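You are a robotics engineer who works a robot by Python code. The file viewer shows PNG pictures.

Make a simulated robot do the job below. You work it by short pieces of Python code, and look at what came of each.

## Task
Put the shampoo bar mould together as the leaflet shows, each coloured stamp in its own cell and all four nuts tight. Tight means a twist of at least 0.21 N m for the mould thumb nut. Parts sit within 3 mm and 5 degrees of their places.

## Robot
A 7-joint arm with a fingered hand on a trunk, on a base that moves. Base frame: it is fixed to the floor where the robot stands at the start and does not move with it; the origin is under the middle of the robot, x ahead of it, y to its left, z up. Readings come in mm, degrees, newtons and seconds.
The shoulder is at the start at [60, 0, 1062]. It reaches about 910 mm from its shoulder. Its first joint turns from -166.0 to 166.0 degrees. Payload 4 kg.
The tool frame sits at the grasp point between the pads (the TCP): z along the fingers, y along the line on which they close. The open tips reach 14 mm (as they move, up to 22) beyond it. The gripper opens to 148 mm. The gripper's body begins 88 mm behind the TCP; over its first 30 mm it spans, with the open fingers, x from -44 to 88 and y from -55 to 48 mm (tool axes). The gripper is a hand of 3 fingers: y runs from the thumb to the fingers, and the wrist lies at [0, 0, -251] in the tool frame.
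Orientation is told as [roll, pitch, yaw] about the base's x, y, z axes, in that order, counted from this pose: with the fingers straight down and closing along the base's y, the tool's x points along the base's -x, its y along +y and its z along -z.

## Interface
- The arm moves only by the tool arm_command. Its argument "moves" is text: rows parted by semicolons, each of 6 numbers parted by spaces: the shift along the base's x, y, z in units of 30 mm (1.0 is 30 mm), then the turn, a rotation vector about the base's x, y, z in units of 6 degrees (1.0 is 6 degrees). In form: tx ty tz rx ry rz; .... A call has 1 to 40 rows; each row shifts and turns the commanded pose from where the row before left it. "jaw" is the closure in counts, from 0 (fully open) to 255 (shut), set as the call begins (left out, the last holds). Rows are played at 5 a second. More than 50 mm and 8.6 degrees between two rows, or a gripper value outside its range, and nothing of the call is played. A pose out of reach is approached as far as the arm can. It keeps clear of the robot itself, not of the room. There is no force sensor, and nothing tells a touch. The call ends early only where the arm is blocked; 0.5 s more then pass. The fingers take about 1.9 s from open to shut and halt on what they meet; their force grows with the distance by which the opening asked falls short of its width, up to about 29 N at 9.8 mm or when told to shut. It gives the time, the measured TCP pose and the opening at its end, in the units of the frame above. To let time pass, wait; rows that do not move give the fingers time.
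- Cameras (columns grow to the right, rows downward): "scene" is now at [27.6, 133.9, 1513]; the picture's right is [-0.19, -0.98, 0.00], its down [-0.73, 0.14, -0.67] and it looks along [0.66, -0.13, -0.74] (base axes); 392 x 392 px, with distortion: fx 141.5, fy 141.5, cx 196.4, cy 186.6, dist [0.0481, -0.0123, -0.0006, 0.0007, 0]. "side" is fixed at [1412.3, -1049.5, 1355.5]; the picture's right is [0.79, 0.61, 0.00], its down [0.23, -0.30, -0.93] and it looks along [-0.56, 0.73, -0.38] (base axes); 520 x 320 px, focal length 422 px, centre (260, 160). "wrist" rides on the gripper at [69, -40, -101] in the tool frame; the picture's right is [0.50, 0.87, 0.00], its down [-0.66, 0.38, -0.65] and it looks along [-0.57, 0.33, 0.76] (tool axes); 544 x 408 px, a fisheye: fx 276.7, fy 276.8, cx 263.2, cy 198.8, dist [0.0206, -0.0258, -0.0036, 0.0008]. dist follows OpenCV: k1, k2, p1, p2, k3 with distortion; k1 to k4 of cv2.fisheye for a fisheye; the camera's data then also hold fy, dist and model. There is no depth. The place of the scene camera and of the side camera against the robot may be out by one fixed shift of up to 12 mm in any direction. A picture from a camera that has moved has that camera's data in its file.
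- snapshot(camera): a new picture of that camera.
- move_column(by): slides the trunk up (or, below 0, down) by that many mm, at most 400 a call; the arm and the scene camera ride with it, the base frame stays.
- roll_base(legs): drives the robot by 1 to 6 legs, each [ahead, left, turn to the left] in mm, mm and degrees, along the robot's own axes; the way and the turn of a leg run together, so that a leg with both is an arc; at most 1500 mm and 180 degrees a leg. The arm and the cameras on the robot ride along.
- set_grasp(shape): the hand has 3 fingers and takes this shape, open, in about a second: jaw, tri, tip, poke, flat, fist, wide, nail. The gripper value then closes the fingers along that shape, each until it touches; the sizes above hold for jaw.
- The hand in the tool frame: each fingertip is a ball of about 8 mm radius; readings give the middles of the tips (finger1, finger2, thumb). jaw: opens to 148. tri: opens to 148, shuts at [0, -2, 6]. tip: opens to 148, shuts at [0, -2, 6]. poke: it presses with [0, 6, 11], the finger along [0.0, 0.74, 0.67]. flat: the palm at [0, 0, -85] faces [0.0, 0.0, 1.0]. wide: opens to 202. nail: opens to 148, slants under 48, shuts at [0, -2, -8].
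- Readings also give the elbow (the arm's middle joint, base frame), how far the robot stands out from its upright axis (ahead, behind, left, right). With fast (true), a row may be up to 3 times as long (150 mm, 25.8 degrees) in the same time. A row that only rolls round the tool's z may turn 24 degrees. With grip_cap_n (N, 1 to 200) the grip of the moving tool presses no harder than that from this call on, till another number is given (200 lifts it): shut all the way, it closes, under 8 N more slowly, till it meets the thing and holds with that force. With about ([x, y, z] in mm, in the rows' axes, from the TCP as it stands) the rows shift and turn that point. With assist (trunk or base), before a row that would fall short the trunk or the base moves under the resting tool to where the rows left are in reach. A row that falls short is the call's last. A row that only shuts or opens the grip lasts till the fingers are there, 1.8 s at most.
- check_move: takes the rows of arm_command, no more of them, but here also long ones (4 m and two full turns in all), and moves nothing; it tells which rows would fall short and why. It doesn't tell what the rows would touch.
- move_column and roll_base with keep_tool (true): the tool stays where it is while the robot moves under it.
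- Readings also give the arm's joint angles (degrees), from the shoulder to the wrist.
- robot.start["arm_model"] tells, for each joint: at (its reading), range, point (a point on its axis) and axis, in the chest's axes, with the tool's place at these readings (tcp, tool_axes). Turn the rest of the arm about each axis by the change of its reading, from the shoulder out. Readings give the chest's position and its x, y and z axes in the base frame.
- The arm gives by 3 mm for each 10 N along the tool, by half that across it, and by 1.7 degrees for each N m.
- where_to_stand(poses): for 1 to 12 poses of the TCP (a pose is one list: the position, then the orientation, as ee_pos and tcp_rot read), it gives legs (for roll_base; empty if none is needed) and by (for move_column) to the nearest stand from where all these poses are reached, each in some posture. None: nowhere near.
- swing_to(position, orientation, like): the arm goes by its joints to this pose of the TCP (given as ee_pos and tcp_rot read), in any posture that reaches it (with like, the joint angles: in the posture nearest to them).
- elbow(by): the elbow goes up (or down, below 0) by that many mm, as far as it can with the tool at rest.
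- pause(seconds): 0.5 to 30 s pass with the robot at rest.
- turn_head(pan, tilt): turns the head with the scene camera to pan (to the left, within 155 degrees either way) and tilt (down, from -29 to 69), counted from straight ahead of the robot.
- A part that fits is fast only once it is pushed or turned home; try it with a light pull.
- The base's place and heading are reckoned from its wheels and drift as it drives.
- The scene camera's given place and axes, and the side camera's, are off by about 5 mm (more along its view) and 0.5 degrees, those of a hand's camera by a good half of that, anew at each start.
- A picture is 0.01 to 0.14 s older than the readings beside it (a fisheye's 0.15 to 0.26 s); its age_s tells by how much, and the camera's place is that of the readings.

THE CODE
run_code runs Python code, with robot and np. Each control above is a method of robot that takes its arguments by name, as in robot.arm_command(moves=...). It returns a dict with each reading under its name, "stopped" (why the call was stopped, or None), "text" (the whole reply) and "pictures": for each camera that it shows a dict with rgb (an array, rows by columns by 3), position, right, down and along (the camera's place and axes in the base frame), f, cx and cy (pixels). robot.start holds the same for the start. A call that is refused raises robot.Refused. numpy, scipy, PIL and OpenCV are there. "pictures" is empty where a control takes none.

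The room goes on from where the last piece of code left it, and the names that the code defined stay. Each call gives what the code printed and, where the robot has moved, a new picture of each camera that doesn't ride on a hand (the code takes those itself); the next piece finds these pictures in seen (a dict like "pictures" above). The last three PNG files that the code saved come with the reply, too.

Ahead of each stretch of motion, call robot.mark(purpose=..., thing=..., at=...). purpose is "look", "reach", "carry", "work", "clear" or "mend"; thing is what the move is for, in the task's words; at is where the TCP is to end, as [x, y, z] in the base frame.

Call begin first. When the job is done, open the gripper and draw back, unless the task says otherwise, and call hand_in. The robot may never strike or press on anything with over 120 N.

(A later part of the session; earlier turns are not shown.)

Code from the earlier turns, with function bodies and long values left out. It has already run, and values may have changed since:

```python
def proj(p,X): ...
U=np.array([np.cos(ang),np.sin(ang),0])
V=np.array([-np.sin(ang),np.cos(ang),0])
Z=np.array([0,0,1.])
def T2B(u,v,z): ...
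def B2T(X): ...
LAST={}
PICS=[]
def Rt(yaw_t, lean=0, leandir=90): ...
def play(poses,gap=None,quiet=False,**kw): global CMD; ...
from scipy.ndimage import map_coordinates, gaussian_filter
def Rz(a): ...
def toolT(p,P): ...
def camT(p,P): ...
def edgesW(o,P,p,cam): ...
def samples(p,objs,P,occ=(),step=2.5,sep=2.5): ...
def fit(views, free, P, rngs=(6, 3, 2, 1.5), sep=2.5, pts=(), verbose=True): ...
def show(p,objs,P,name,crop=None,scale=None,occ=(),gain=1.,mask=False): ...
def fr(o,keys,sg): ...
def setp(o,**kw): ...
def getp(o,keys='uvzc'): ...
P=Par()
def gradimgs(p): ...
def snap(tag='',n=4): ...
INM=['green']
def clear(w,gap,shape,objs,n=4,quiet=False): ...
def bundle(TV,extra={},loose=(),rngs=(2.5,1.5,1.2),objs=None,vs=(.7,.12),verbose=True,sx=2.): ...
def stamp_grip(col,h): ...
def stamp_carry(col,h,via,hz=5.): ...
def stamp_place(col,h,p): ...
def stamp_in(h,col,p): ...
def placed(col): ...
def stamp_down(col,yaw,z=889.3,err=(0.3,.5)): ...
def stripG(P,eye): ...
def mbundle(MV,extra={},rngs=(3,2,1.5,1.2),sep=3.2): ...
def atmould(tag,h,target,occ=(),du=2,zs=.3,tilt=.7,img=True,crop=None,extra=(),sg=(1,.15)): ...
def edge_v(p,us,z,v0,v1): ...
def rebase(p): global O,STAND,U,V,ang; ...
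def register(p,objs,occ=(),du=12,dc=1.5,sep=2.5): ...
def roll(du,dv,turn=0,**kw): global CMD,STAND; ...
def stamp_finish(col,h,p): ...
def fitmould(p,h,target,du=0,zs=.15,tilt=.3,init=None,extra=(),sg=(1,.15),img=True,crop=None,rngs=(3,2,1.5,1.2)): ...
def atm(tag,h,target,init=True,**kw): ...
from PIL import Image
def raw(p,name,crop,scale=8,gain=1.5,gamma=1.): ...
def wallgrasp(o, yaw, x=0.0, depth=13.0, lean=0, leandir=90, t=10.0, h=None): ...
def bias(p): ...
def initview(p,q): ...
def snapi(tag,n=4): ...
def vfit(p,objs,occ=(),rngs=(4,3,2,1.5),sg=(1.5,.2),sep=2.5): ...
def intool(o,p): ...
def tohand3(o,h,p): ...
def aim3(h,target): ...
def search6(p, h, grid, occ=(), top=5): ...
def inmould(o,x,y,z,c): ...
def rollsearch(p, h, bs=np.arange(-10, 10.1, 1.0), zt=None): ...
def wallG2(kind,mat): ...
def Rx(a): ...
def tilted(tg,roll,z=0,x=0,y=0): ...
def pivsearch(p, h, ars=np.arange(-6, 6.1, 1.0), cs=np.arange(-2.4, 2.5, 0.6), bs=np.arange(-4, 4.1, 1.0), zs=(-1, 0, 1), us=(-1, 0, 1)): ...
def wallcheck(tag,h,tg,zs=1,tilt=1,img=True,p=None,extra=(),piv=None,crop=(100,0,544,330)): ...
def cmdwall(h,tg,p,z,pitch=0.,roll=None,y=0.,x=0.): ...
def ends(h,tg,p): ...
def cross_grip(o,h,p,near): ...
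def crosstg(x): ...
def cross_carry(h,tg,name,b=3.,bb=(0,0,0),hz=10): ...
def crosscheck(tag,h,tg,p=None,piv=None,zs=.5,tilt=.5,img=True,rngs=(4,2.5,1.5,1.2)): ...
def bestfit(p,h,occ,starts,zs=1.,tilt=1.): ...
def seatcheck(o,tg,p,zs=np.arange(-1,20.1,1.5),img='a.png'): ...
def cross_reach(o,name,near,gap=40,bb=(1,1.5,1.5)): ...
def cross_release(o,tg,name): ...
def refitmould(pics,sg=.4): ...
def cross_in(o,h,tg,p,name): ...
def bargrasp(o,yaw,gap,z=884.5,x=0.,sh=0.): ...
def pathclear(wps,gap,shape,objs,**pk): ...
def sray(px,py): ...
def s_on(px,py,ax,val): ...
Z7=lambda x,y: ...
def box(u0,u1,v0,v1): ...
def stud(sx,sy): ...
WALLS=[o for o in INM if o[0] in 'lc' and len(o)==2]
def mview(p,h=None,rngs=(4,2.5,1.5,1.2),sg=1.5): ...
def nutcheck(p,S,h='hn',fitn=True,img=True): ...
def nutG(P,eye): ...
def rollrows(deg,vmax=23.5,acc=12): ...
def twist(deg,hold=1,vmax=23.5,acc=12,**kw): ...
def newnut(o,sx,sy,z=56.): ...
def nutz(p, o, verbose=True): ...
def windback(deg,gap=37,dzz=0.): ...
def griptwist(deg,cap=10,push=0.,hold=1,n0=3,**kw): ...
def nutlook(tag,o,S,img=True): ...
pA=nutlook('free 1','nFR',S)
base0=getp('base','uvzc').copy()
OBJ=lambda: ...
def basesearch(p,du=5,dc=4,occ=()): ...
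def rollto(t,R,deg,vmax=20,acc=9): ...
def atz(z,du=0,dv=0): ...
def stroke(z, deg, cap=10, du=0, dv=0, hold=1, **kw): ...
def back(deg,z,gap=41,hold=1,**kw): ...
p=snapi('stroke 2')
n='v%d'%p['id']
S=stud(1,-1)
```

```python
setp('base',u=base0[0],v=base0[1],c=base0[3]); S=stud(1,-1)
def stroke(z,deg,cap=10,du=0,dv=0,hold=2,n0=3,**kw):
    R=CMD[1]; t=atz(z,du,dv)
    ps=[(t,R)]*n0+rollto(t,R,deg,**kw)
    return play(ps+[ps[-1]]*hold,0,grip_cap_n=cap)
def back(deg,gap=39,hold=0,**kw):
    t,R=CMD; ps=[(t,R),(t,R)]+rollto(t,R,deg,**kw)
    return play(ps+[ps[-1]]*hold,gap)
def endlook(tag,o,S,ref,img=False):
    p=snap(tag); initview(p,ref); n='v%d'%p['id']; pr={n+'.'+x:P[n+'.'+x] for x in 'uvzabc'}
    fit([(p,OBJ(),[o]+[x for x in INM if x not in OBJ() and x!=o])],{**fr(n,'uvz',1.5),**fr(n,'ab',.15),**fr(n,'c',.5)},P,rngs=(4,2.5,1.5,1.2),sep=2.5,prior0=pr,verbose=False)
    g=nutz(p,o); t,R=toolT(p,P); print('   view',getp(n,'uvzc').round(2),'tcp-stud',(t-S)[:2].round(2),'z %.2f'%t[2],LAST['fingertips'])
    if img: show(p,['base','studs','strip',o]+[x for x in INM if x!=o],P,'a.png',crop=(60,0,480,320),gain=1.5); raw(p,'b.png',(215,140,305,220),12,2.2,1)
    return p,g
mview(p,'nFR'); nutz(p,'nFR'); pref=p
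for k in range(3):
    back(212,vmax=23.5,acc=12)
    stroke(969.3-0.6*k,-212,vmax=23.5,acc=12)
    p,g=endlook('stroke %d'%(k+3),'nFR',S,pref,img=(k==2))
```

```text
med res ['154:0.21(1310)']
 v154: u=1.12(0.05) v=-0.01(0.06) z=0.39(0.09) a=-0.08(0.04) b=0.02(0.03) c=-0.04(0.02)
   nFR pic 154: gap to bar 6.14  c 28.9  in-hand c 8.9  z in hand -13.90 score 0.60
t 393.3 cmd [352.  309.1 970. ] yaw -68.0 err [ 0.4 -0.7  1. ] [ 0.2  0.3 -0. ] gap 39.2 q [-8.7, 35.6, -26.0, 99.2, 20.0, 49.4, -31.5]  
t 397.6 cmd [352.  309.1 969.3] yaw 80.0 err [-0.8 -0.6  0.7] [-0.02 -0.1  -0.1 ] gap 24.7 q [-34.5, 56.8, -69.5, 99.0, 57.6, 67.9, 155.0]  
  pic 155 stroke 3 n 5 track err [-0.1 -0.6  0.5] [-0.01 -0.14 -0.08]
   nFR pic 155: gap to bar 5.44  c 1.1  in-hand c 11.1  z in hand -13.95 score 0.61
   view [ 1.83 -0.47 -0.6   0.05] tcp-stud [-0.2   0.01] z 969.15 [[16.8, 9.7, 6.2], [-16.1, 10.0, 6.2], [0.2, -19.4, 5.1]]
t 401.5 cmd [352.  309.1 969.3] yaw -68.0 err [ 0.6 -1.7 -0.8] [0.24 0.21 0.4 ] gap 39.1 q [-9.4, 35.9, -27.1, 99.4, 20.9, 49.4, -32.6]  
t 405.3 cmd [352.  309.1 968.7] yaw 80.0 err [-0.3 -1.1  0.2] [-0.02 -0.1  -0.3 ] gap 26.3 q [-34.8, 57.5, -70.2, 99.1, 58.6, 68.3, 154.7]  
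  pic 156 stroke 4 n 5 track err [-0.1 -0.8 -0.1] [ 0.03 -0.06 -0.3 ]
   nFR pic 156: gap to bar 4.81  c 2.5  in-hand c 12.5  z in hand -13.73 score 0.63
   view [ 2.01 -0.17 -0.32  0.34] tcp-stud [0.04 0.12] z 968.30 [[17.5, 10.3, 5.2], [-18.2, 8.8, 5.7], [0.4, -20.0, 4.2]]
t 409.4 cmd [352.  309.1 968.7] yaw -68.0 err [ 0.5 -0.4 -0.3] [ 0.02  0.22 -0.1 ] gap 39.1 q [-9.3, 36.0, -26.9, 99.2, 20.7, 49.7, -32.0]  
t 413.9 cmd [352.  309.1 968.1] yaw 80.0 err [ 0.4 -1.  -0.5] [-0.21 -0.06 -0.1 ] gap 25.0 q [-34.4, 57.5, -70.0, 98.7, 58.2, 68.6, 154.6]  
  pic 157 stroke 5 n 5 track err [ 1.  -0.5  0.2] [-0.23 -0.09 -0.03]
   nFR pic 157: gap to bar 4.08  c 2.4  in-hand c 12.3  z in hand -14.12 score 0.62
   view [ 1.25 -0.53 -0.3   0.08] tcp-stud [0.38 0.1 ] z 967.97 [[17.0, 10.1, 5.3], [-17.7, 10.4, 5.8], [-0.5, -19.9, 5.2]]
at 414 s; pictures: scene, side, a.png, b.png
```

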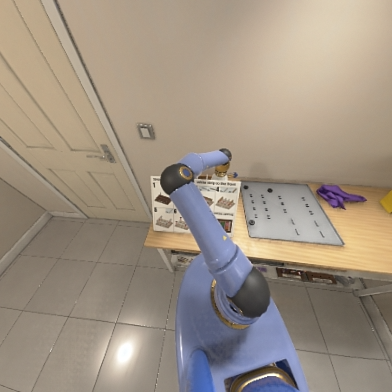

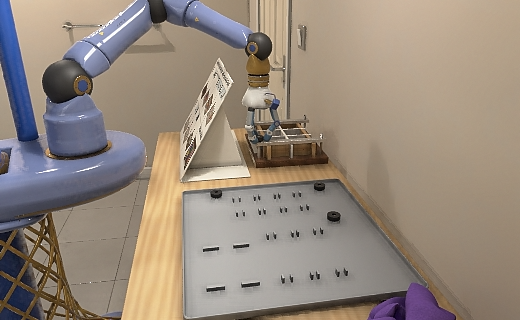

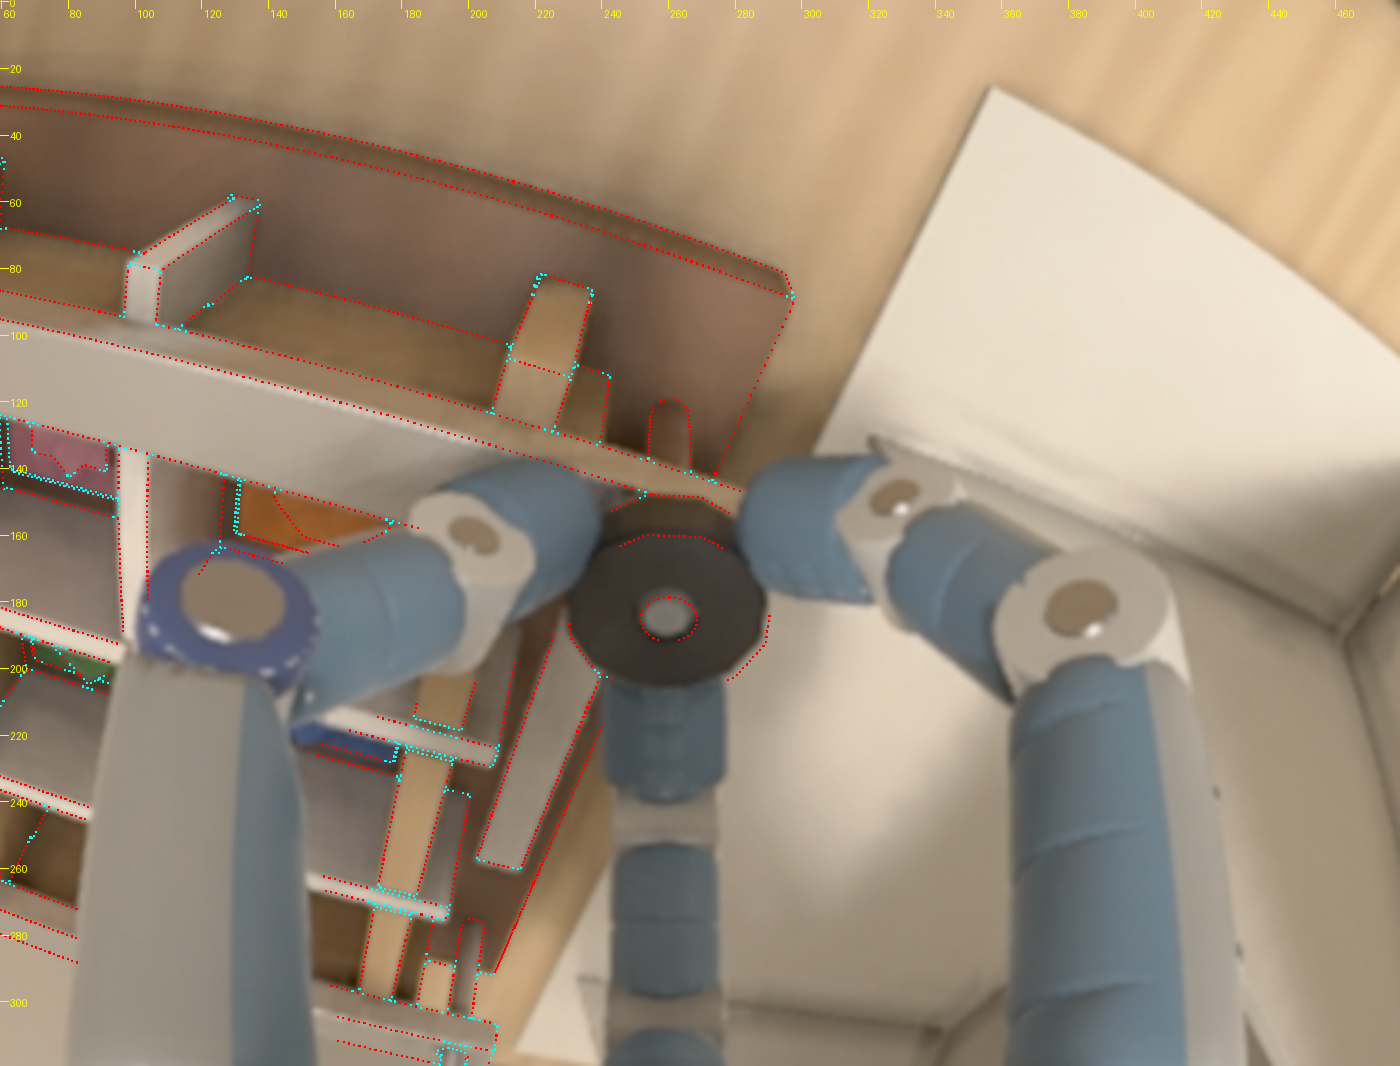

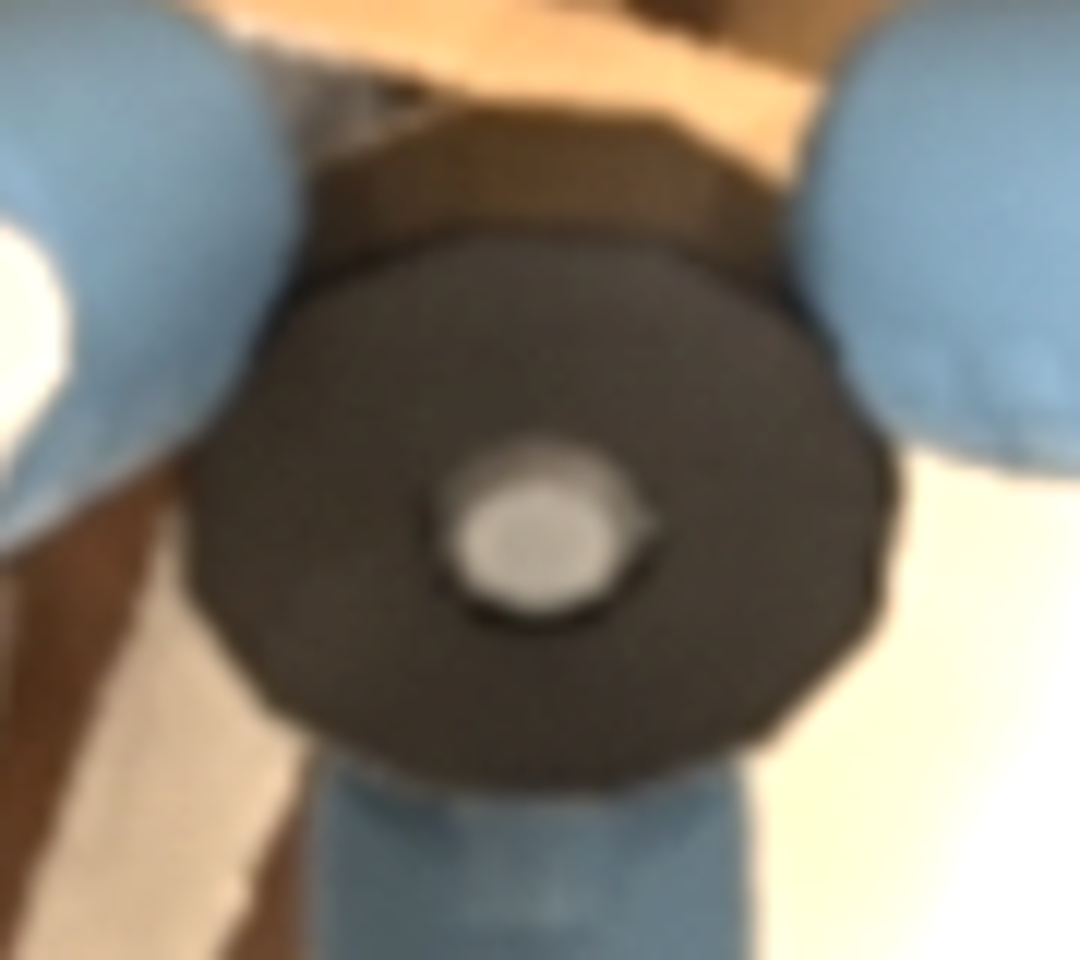

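```python
for k in range(2):
    back(212,vmax=23.5,acc=12)
    stroke(967.5-0.5*k,-212,vmax=23.5,acc=12)
    p,g=endlook('stroke %d'%(k+6),'nFR',S,pref,img=(k==1))
```

```text
t 417.8 cmd [352.  309.1 968.1] yaw -68.0 err [-0.2 -1.3  0.2] [-0.02  0.32 -0.  ] gap 38.0 q [-9.5, 36.4, -27.4, 99.0, 21.4, 49.9, -32.5]  
t 421.9 cmd [352.  309.1 967.5] yaw 80.0 err [ 1.   0.2 -1.5] [-0.1   0.02 -0.1 ] gap 24.7 q [-34.5, 57.7, -70.1, 99.0, 58.8, 68.4, 154.3]  
  pic 158 stroke 6 n 5 track err [ 0.9 -0.5 -0.9] [ 0.01  0.01 -0.11]
   nFR pic 158: gap to bar 1.76  c 29.4  in-hand c 9.3  z in hand -15.27 score 0.65
   view [ 1.87 -0.61  0.23  0.21] tcp-stud [ 0.84 -0.06] z 966.80 [[16.3, 9.9, 5.4], [-18.6, 9.0, 6.3], [0.6, -19.7, 6.3]]
t 425.8 cmd [352.  309.1 967.5] yaw -68.0 err [ 0.5 -0.3 -0.2] [0.33 0.24 0.1 ] gap 40.2 q [-9.6, 36.1, -27.3, 99.4, 21.1, 49.3, -32.3]  
t 430.3 cmd [352.  309.1 967. ] yaw 80.0 err [-0.8 -0.8 -0.6] [ 0.1  -0.02 -0.1 ] gap 25.6 q [-34.8, 58.0, -70.4, 99.1, 59.2, 68.5, 154.3]  
  pic 159 stroke 7 n 5 track err [-1.2 -0.4  0. ] [ 0.1  -0.01 -0.19]
   nFR pic 159: gap to bar 2.45  c 25.2  in-hand c 6.0  z in hand -14.44 score 0.24
   view [ 1.17 -1.34 -0.34 -0.58] tcp-stud [-1.91 -0.61] z 966.66 [[17.4, 14.8, 6.5], [-12.2, 7.8, 4.2], [-0.4, -20.6, 6.9]]
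at 430 s; pictures: scene, side, a.png, b.png
```

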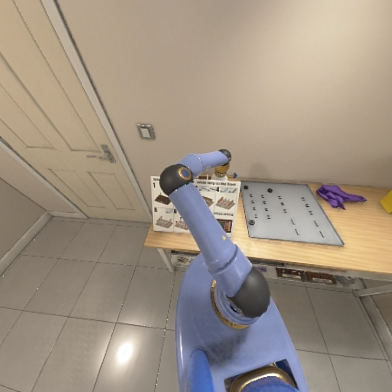

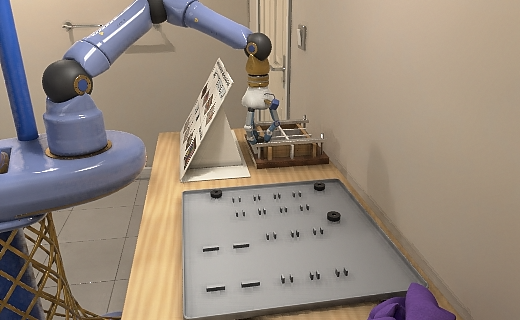

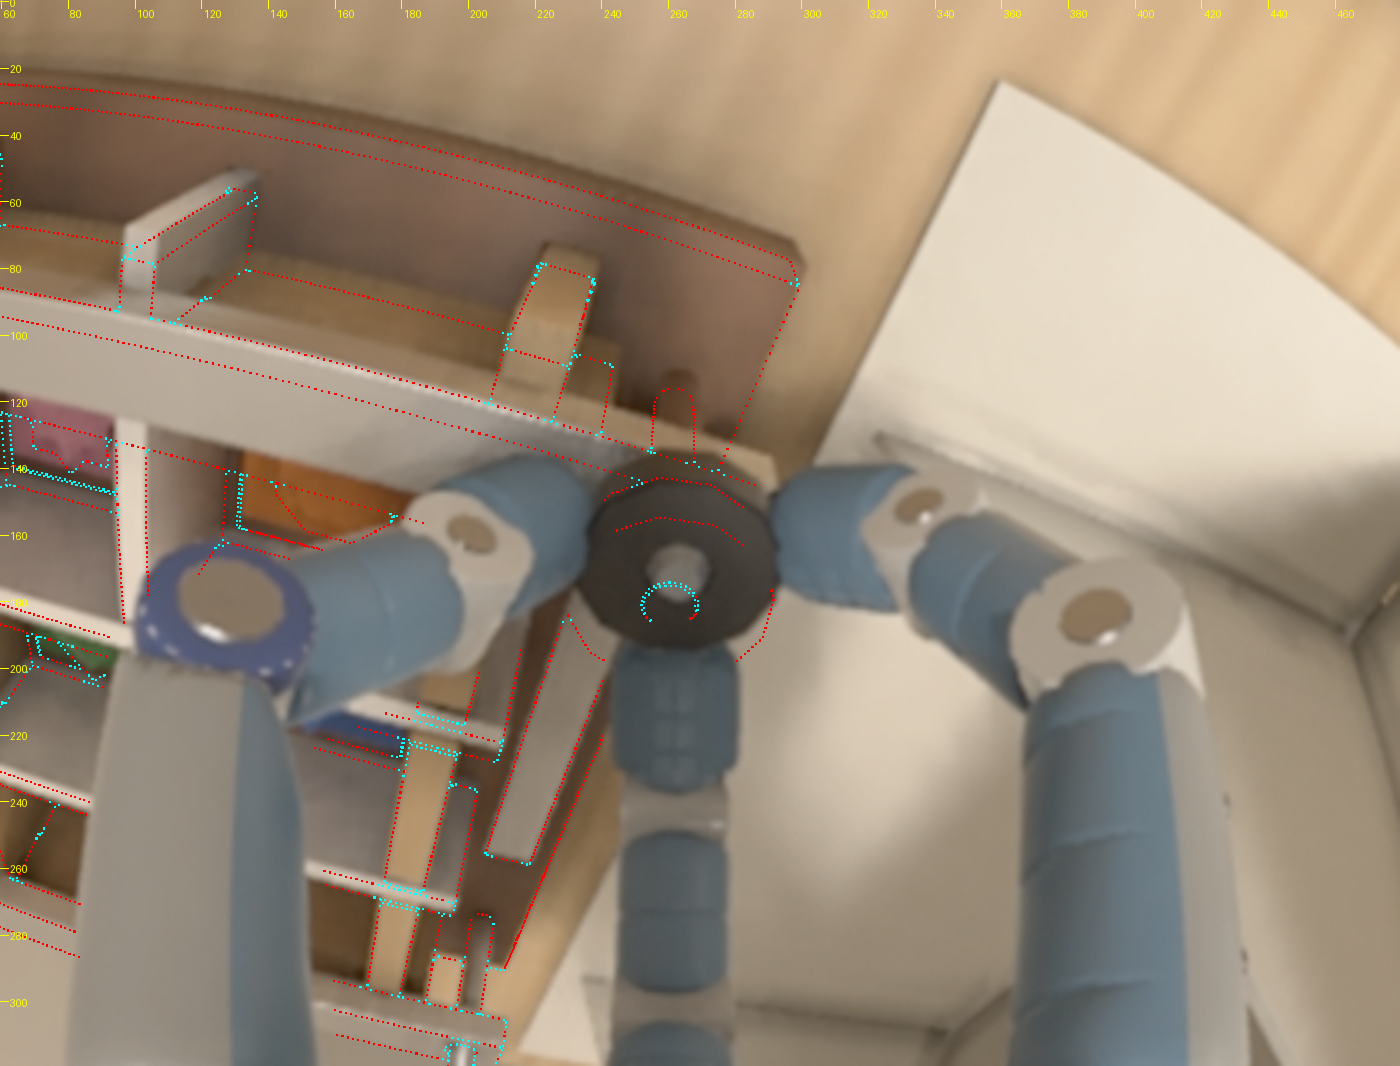

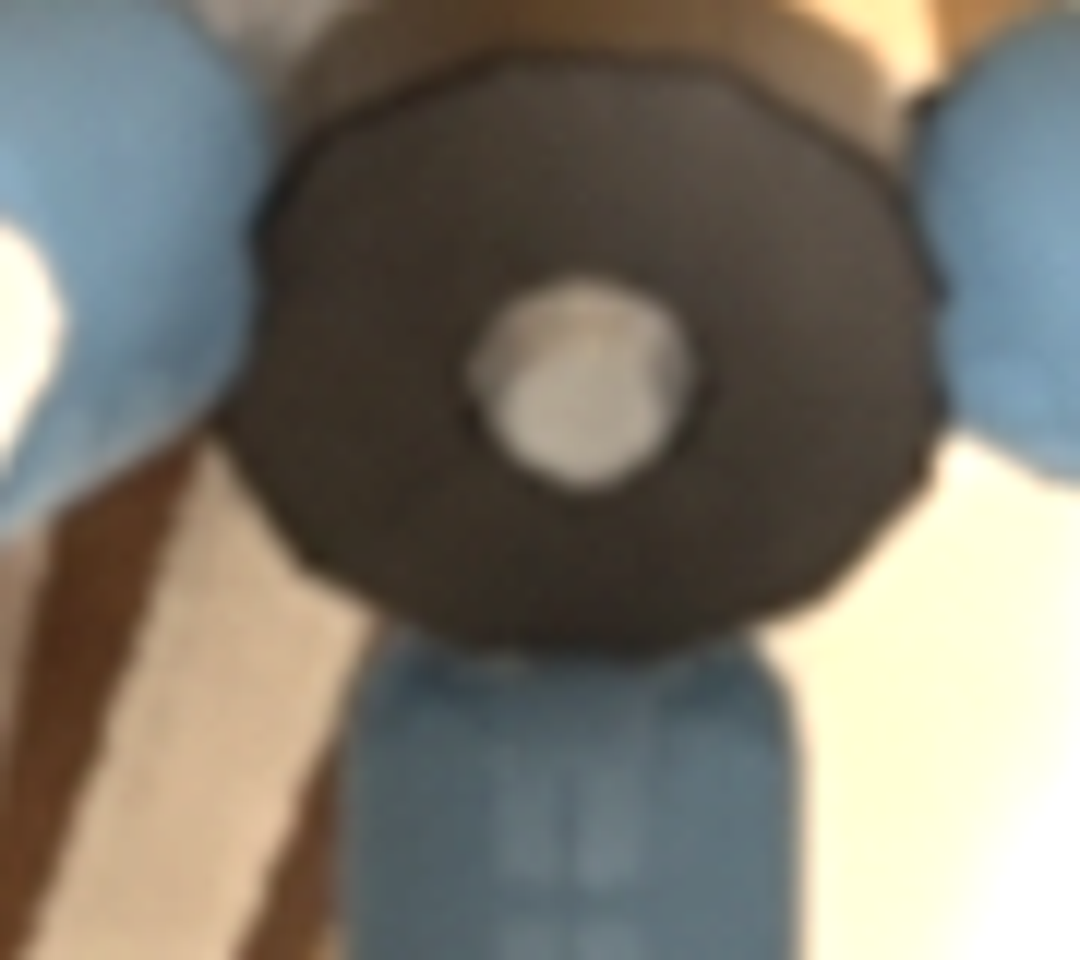

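```python
p158=PICS[158]; p159=PICS[159]
show(p158,['base','studs','strip','nFR']+INM,P,'c.png',crop=(60,0,480,320),gain=1.5)
initview(p159,PICS[157])
basesearch(p159,du=7,dc=3,occ=['nFR']); S=stud(1,-1); print(S,toolT(p159,P)[0]); P['nFR.z']=52; nutz(p159,'nFR')
show(p159,['base','studs','strip','nFR']+INM,P,'a.png',crop=(0,0,480,360),gain=1.5)
ims=[]
for i in (155,156,157,158,159):
    q=PICS[i]; a=np.clip(q['rgb'][130:215,220:305].astype(float)/255*2.2,0,1)
    ims.append(np.array(Image.fromarray((a*255).astype(np.uint8)).resize((510,510),Image.BICUBIC)))
Image.fromarray(np.vstack([np.hstack(ims[:3]),np.hstack(ims[3:]+[ims[0]*0])])).save('b.png')
```

```text
base [259.23 402.83   0.45] score 0.59
[358.93 308.82 899.52] [352.06 308.21 966.84]
   nFR pic 159: gap to bar 2.13  c 29.6  in-hand c 9.7  z in hand -14.94 score 0.62
at 430 s; pictures: c.png, a.png, b.png
```

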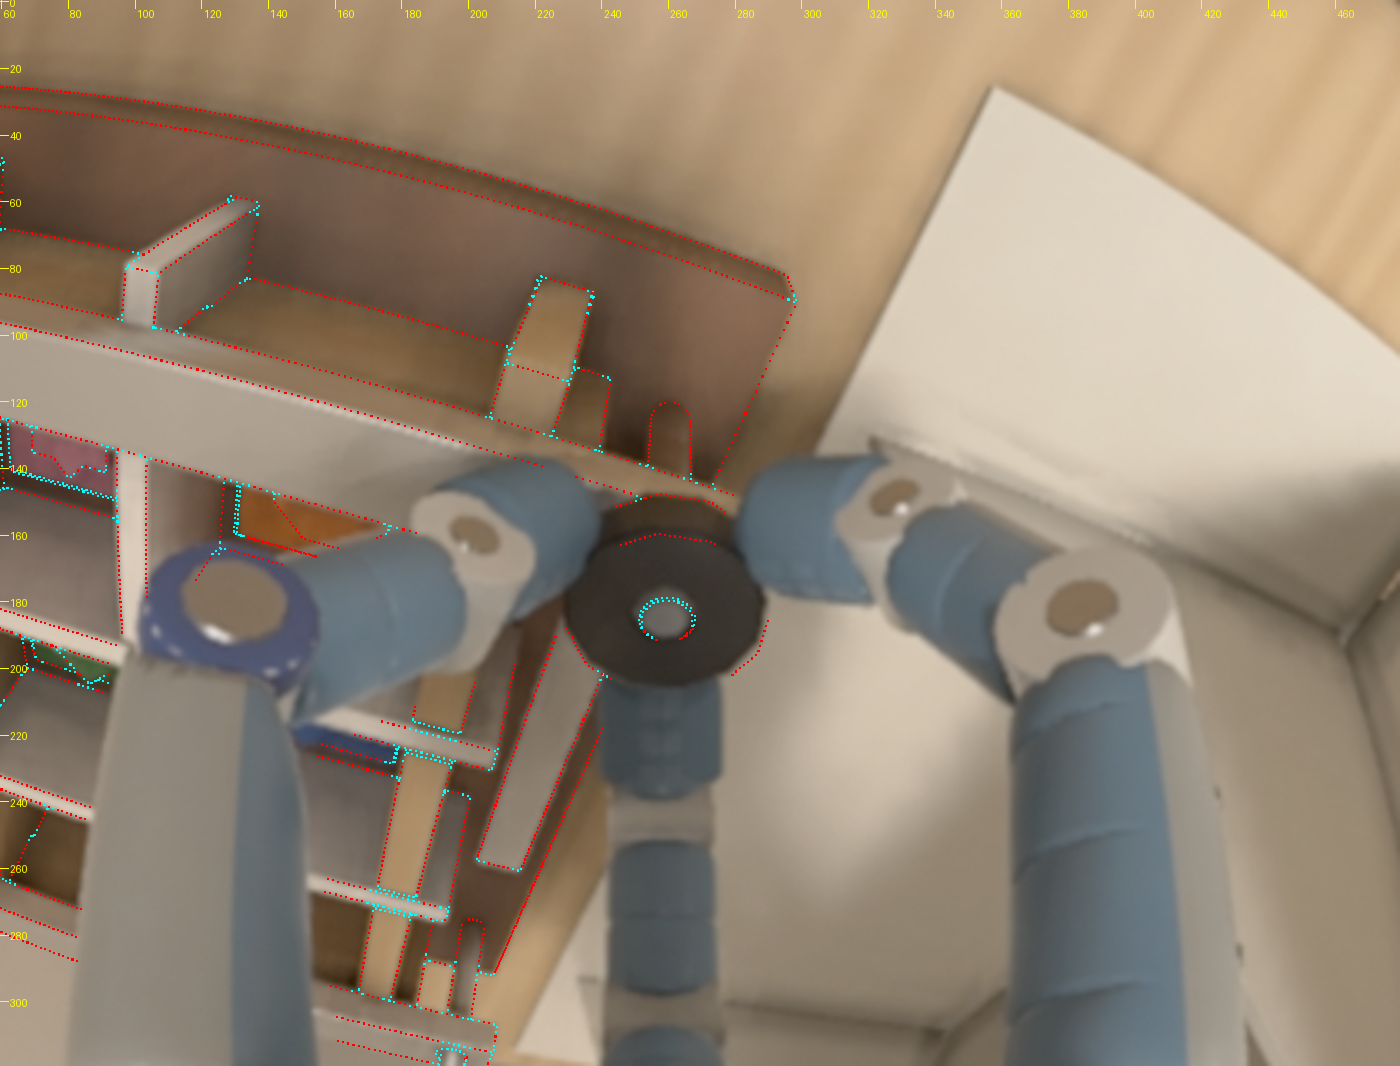

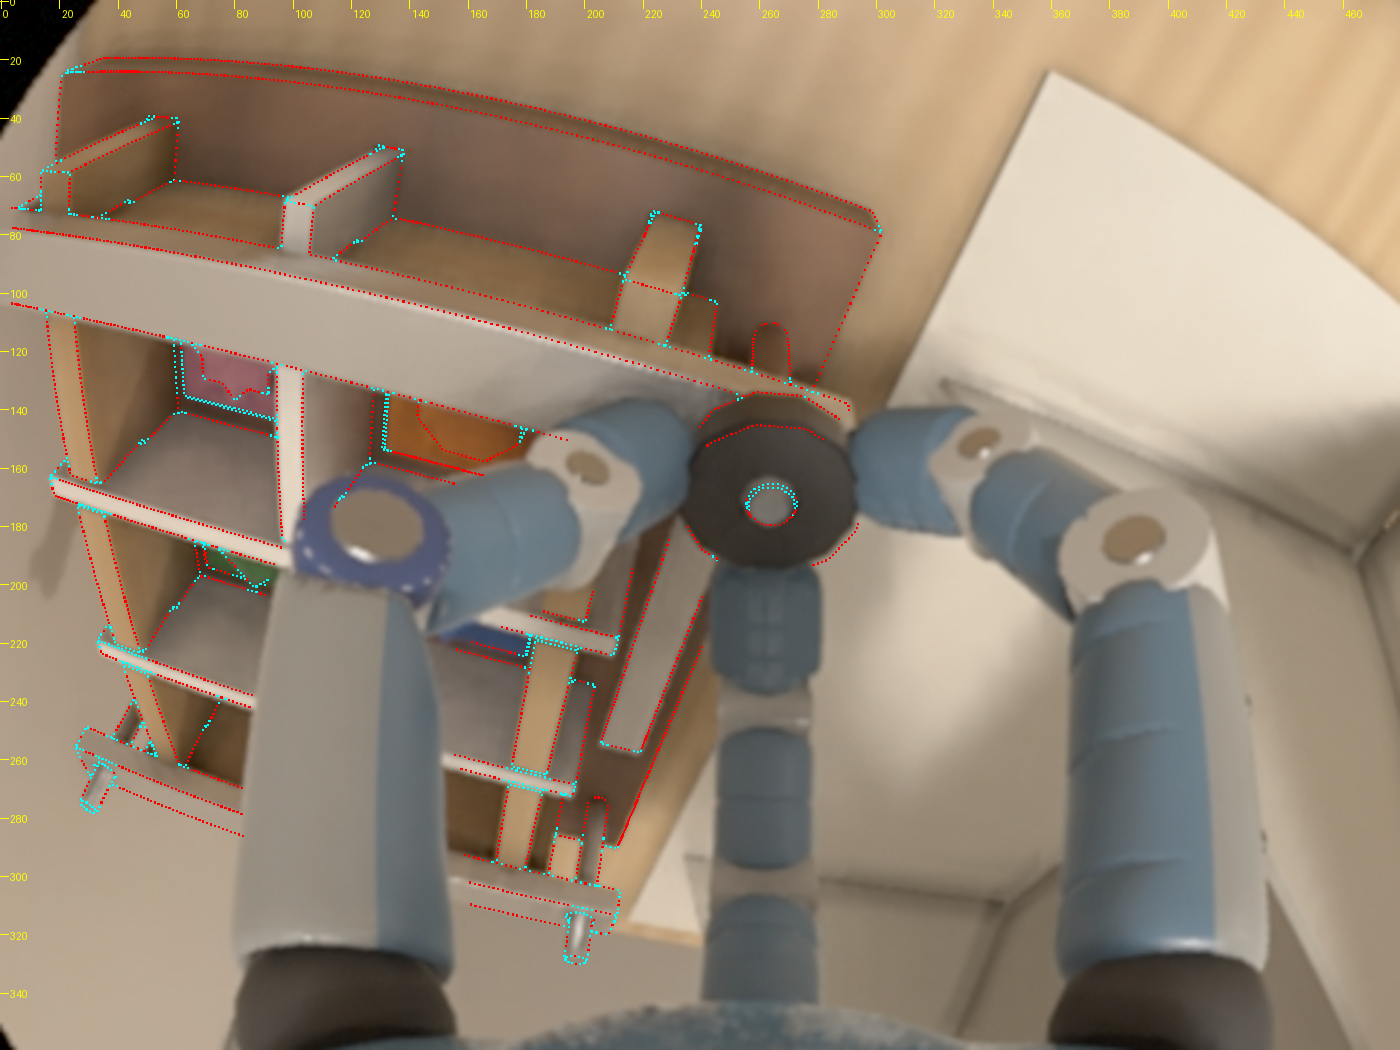

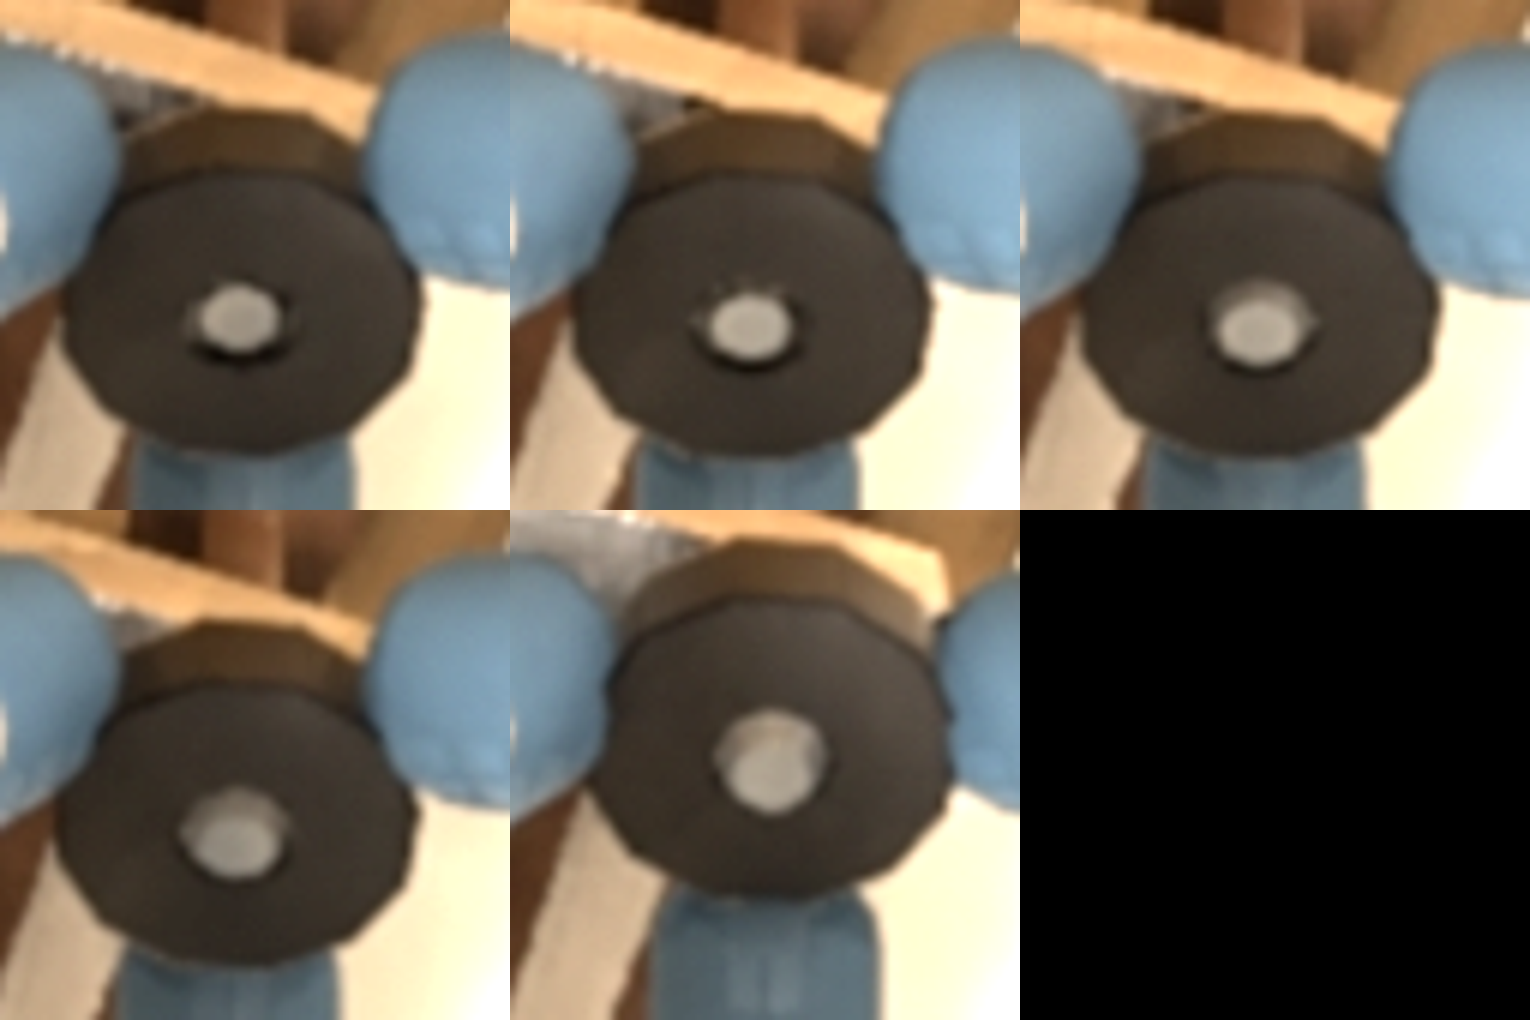

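```python
def back(deg,gap=39,hold=0,du=0,dv=0,dzz=0,**kw):
    t,R=CMD; t1=t+du*U+dv*V+dzz*Z; ps=[(t,R),(t,R)]+([(t1,R)] if (du or dv or dzz) else [])+rollto(t1,R,deg,**kw)
    return play(ps+[ps[-1]]*hold,gap)
back(212,gap=41,du=5.3,dv=0.8,dzz=1.0,hold=3,vmax=23.5,acc=12)
p=snap('free'); 
for k in 'uvzabc': P['v%d.'%p['id']+k]=np.mean([P['v%d.%s'%(i,k)] for i in (148,149,150,151)])
basesearch(p,du=3,dc=1.5,occ=['nFR']); S=stud(1,-1); print(S,toolT(p,P)[0],LAST['fingertips']); nutz(p,'nFR')
show(p,['base','studs','strip','nFR']+INM,P,'a.png',crop=(120,40,480,300),gain=1.5); raw(p,'b.png',(215,135,305,215),12,2.2,1)
acc=np.mean([robot.snapshot(camera='side')['pictures']['side']['rgb'].astype(float) for _ in range(10)],0)
Image.fromarray(np.clip(acc[115:170,235:335]*1.3,0,255).astype(np.uint8)).resize((1400,770),Image.BICUBIC).save('c.png')
```

```text
t 434.7 cmd [357.3 309.9 968. ] yaw -68.0 err [0.  0.1 0.5] [ 0.19  0.07 -0.2 ] gap 41.4 q [-9.2, 36.1, -27.6, 99.4, 21.2, 49.5, -32.9]  
  pic 160 free n 5 track err [ 0.8 -0.6  0.3] [ 0.19  0.09 -0.11]
   base [260.01 403.09   0.18] score 0.61
[359.27 308.61 899.52] [359.26 307.97 967.17] [[23.9, 15.1, 6.1], [-25.4, 14.1, 6.1], [-0.2, -28.9, 6.3]]
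   nFR pic 160: gap to bar 1.60  c 20.1  in-hand c -1.8  z in hand -15.80 score 0.65
at 435 s; pictures: scene, side, a.png, b.png, c.png
```

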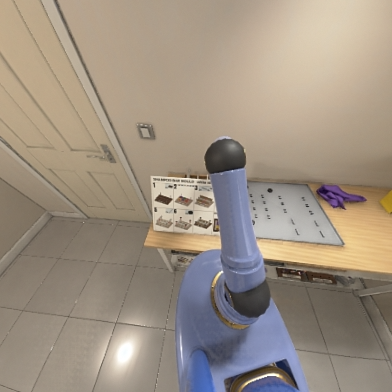

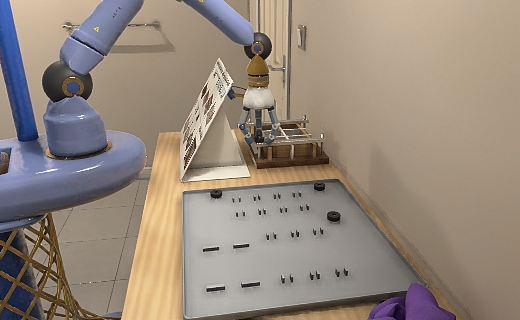

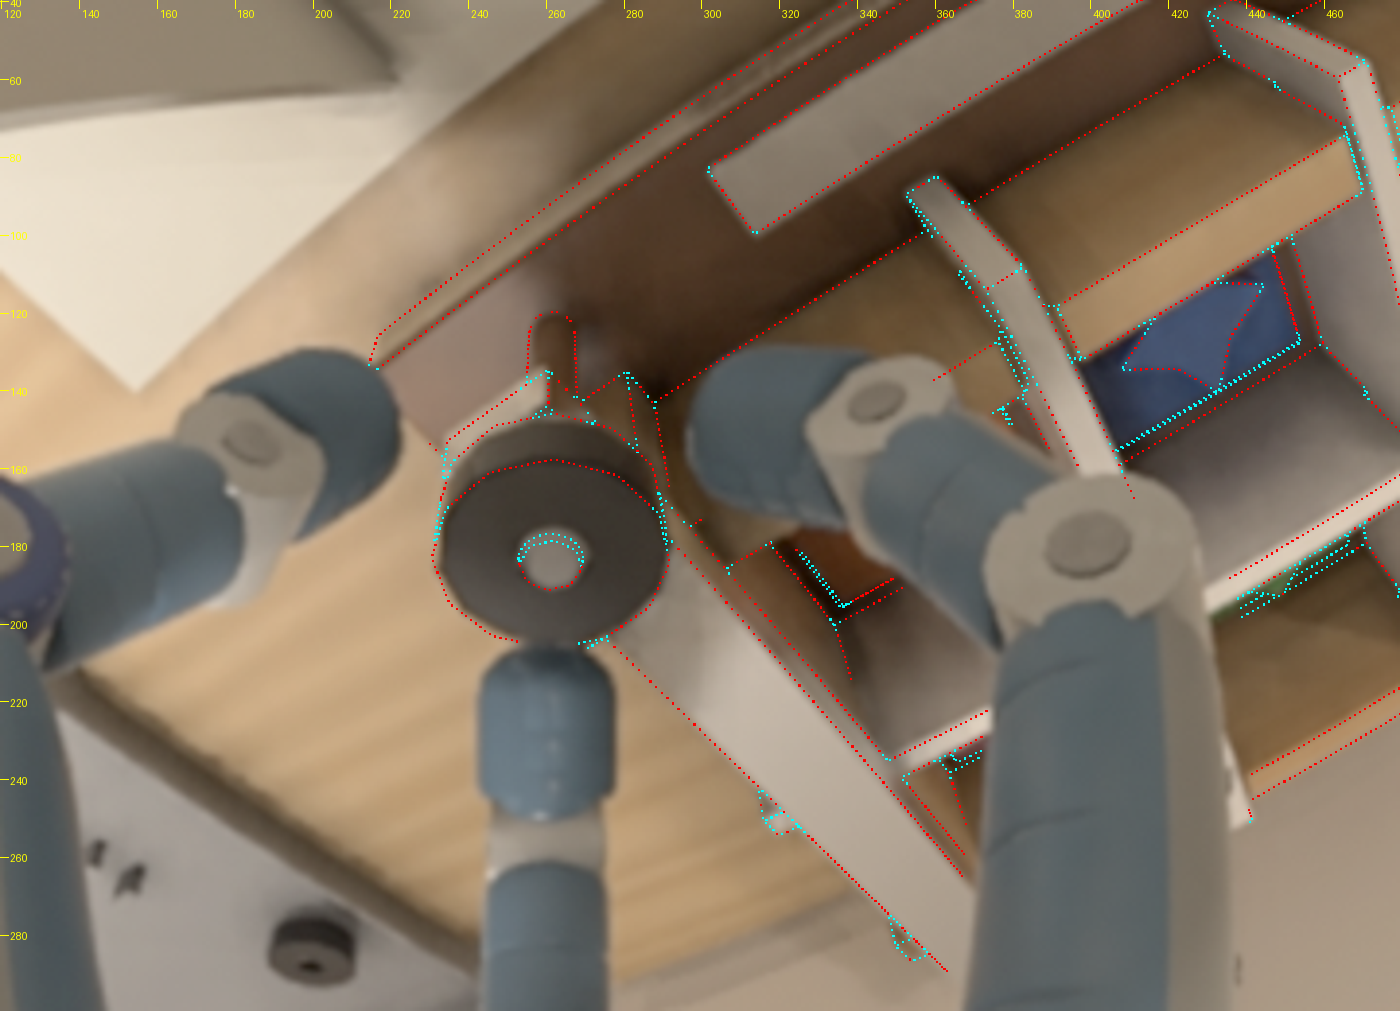

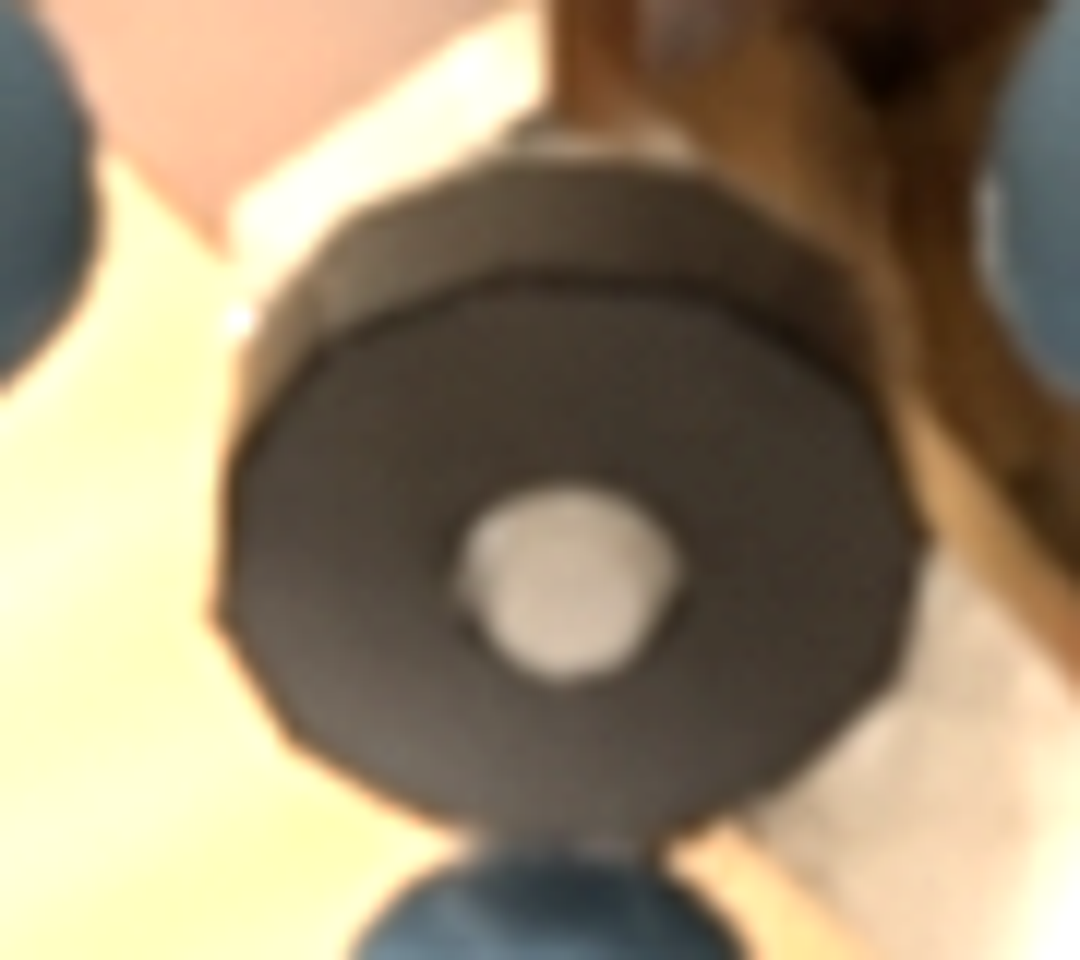

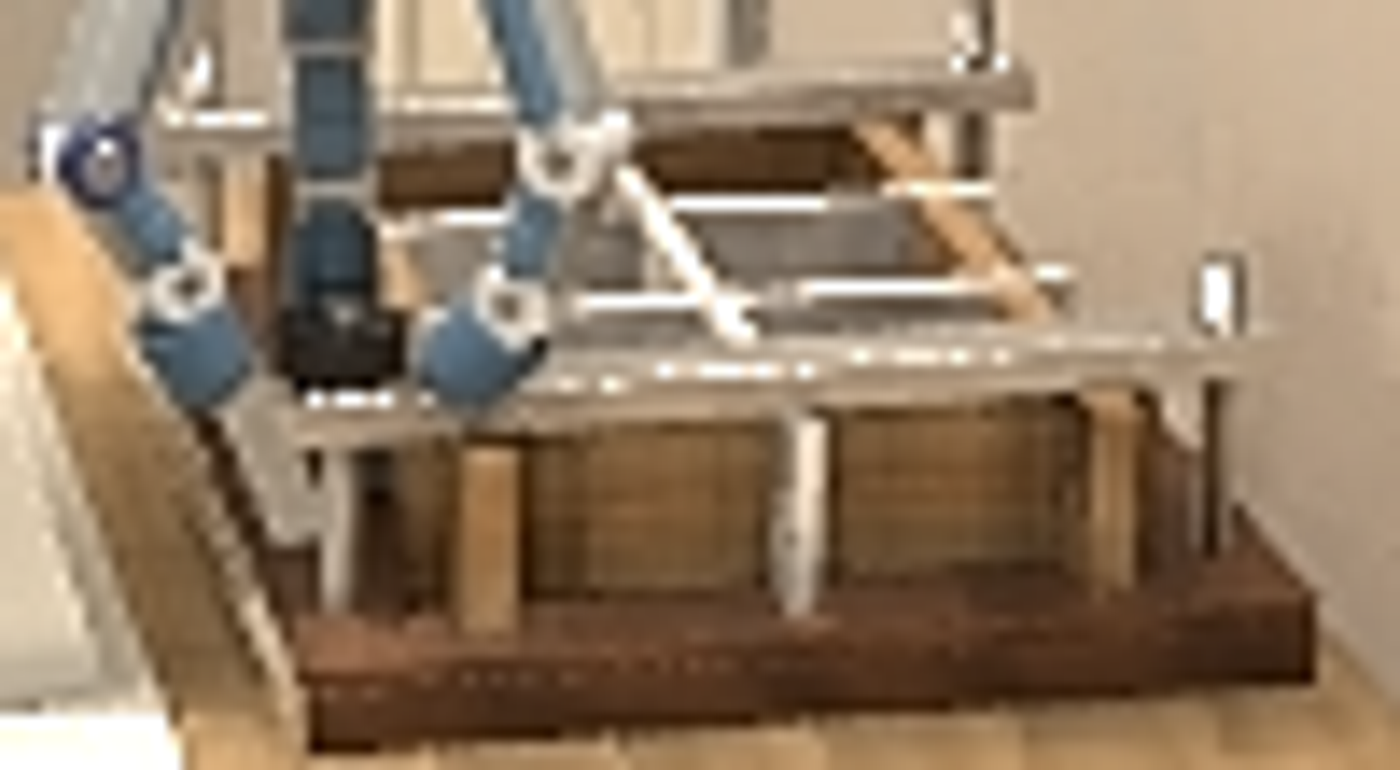

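```python
def look2(tag,o,sx,sy,ref=None,img=True,du=2.5,dc=1.):
    p=snap(tag); n='v%d'%p['id']
    for k,v_ in zip('uvzabc',VOFF): P[n+'.'+k]=v_
    basesearch(p,du=du,dc=dc,occ=[o]); S=stud(sx,sy); t=toolT(p,P)[0]; g=nutz(p,o)
    print('   tcp-stud',(t-S)[:2].round(2),'z %.2f'%t[2],LAST['fingertips'])
    if img: show(p,['base','studs','strip',o]+[x for x in INM if x!=o],P,'a.png',crop=(100,40,440,300),gain=1.5)
    return p,(t-S)[:2],g
VOFF=np.array([1.3,-0.9,0,-0.1,-0.1,0.05])
stroke(968.2,-100,dv=0.6,vmax=20,acc=10,hold=3)
p,d,g=look2('stroke 8a','nFR',1,-1)
```

```text
t 438.3 cmd [357.3 310.5 968.2] yaw -168.0 err [-0.1  0.1 -0.2] [ 0.   0.  -0.1] gap 26.6 q [-24.3, 44.5, -50.5, 98.8, 40.4, 56.6, 53.2]  
  pic 161 stroke 8a n 5 track err [ 0.6 -0.5  0.2] [ 0.01  0.02 -0.07]
   base [260.29 402.78   0.32] score 0.56
   nFR pic 161: gap to bar -0.40  c 24.8  in-hand c 12.8  z in hand -18.12 score 0.66
   tcp-stud [-0.61  0.58] z 967.48 [[16.9, 9.6, 5.1], [-17.3, 11.4, 4.6], [-0.3, -19.5, 4.9]]
at 438 s; pictures: scene, side, a.png
```

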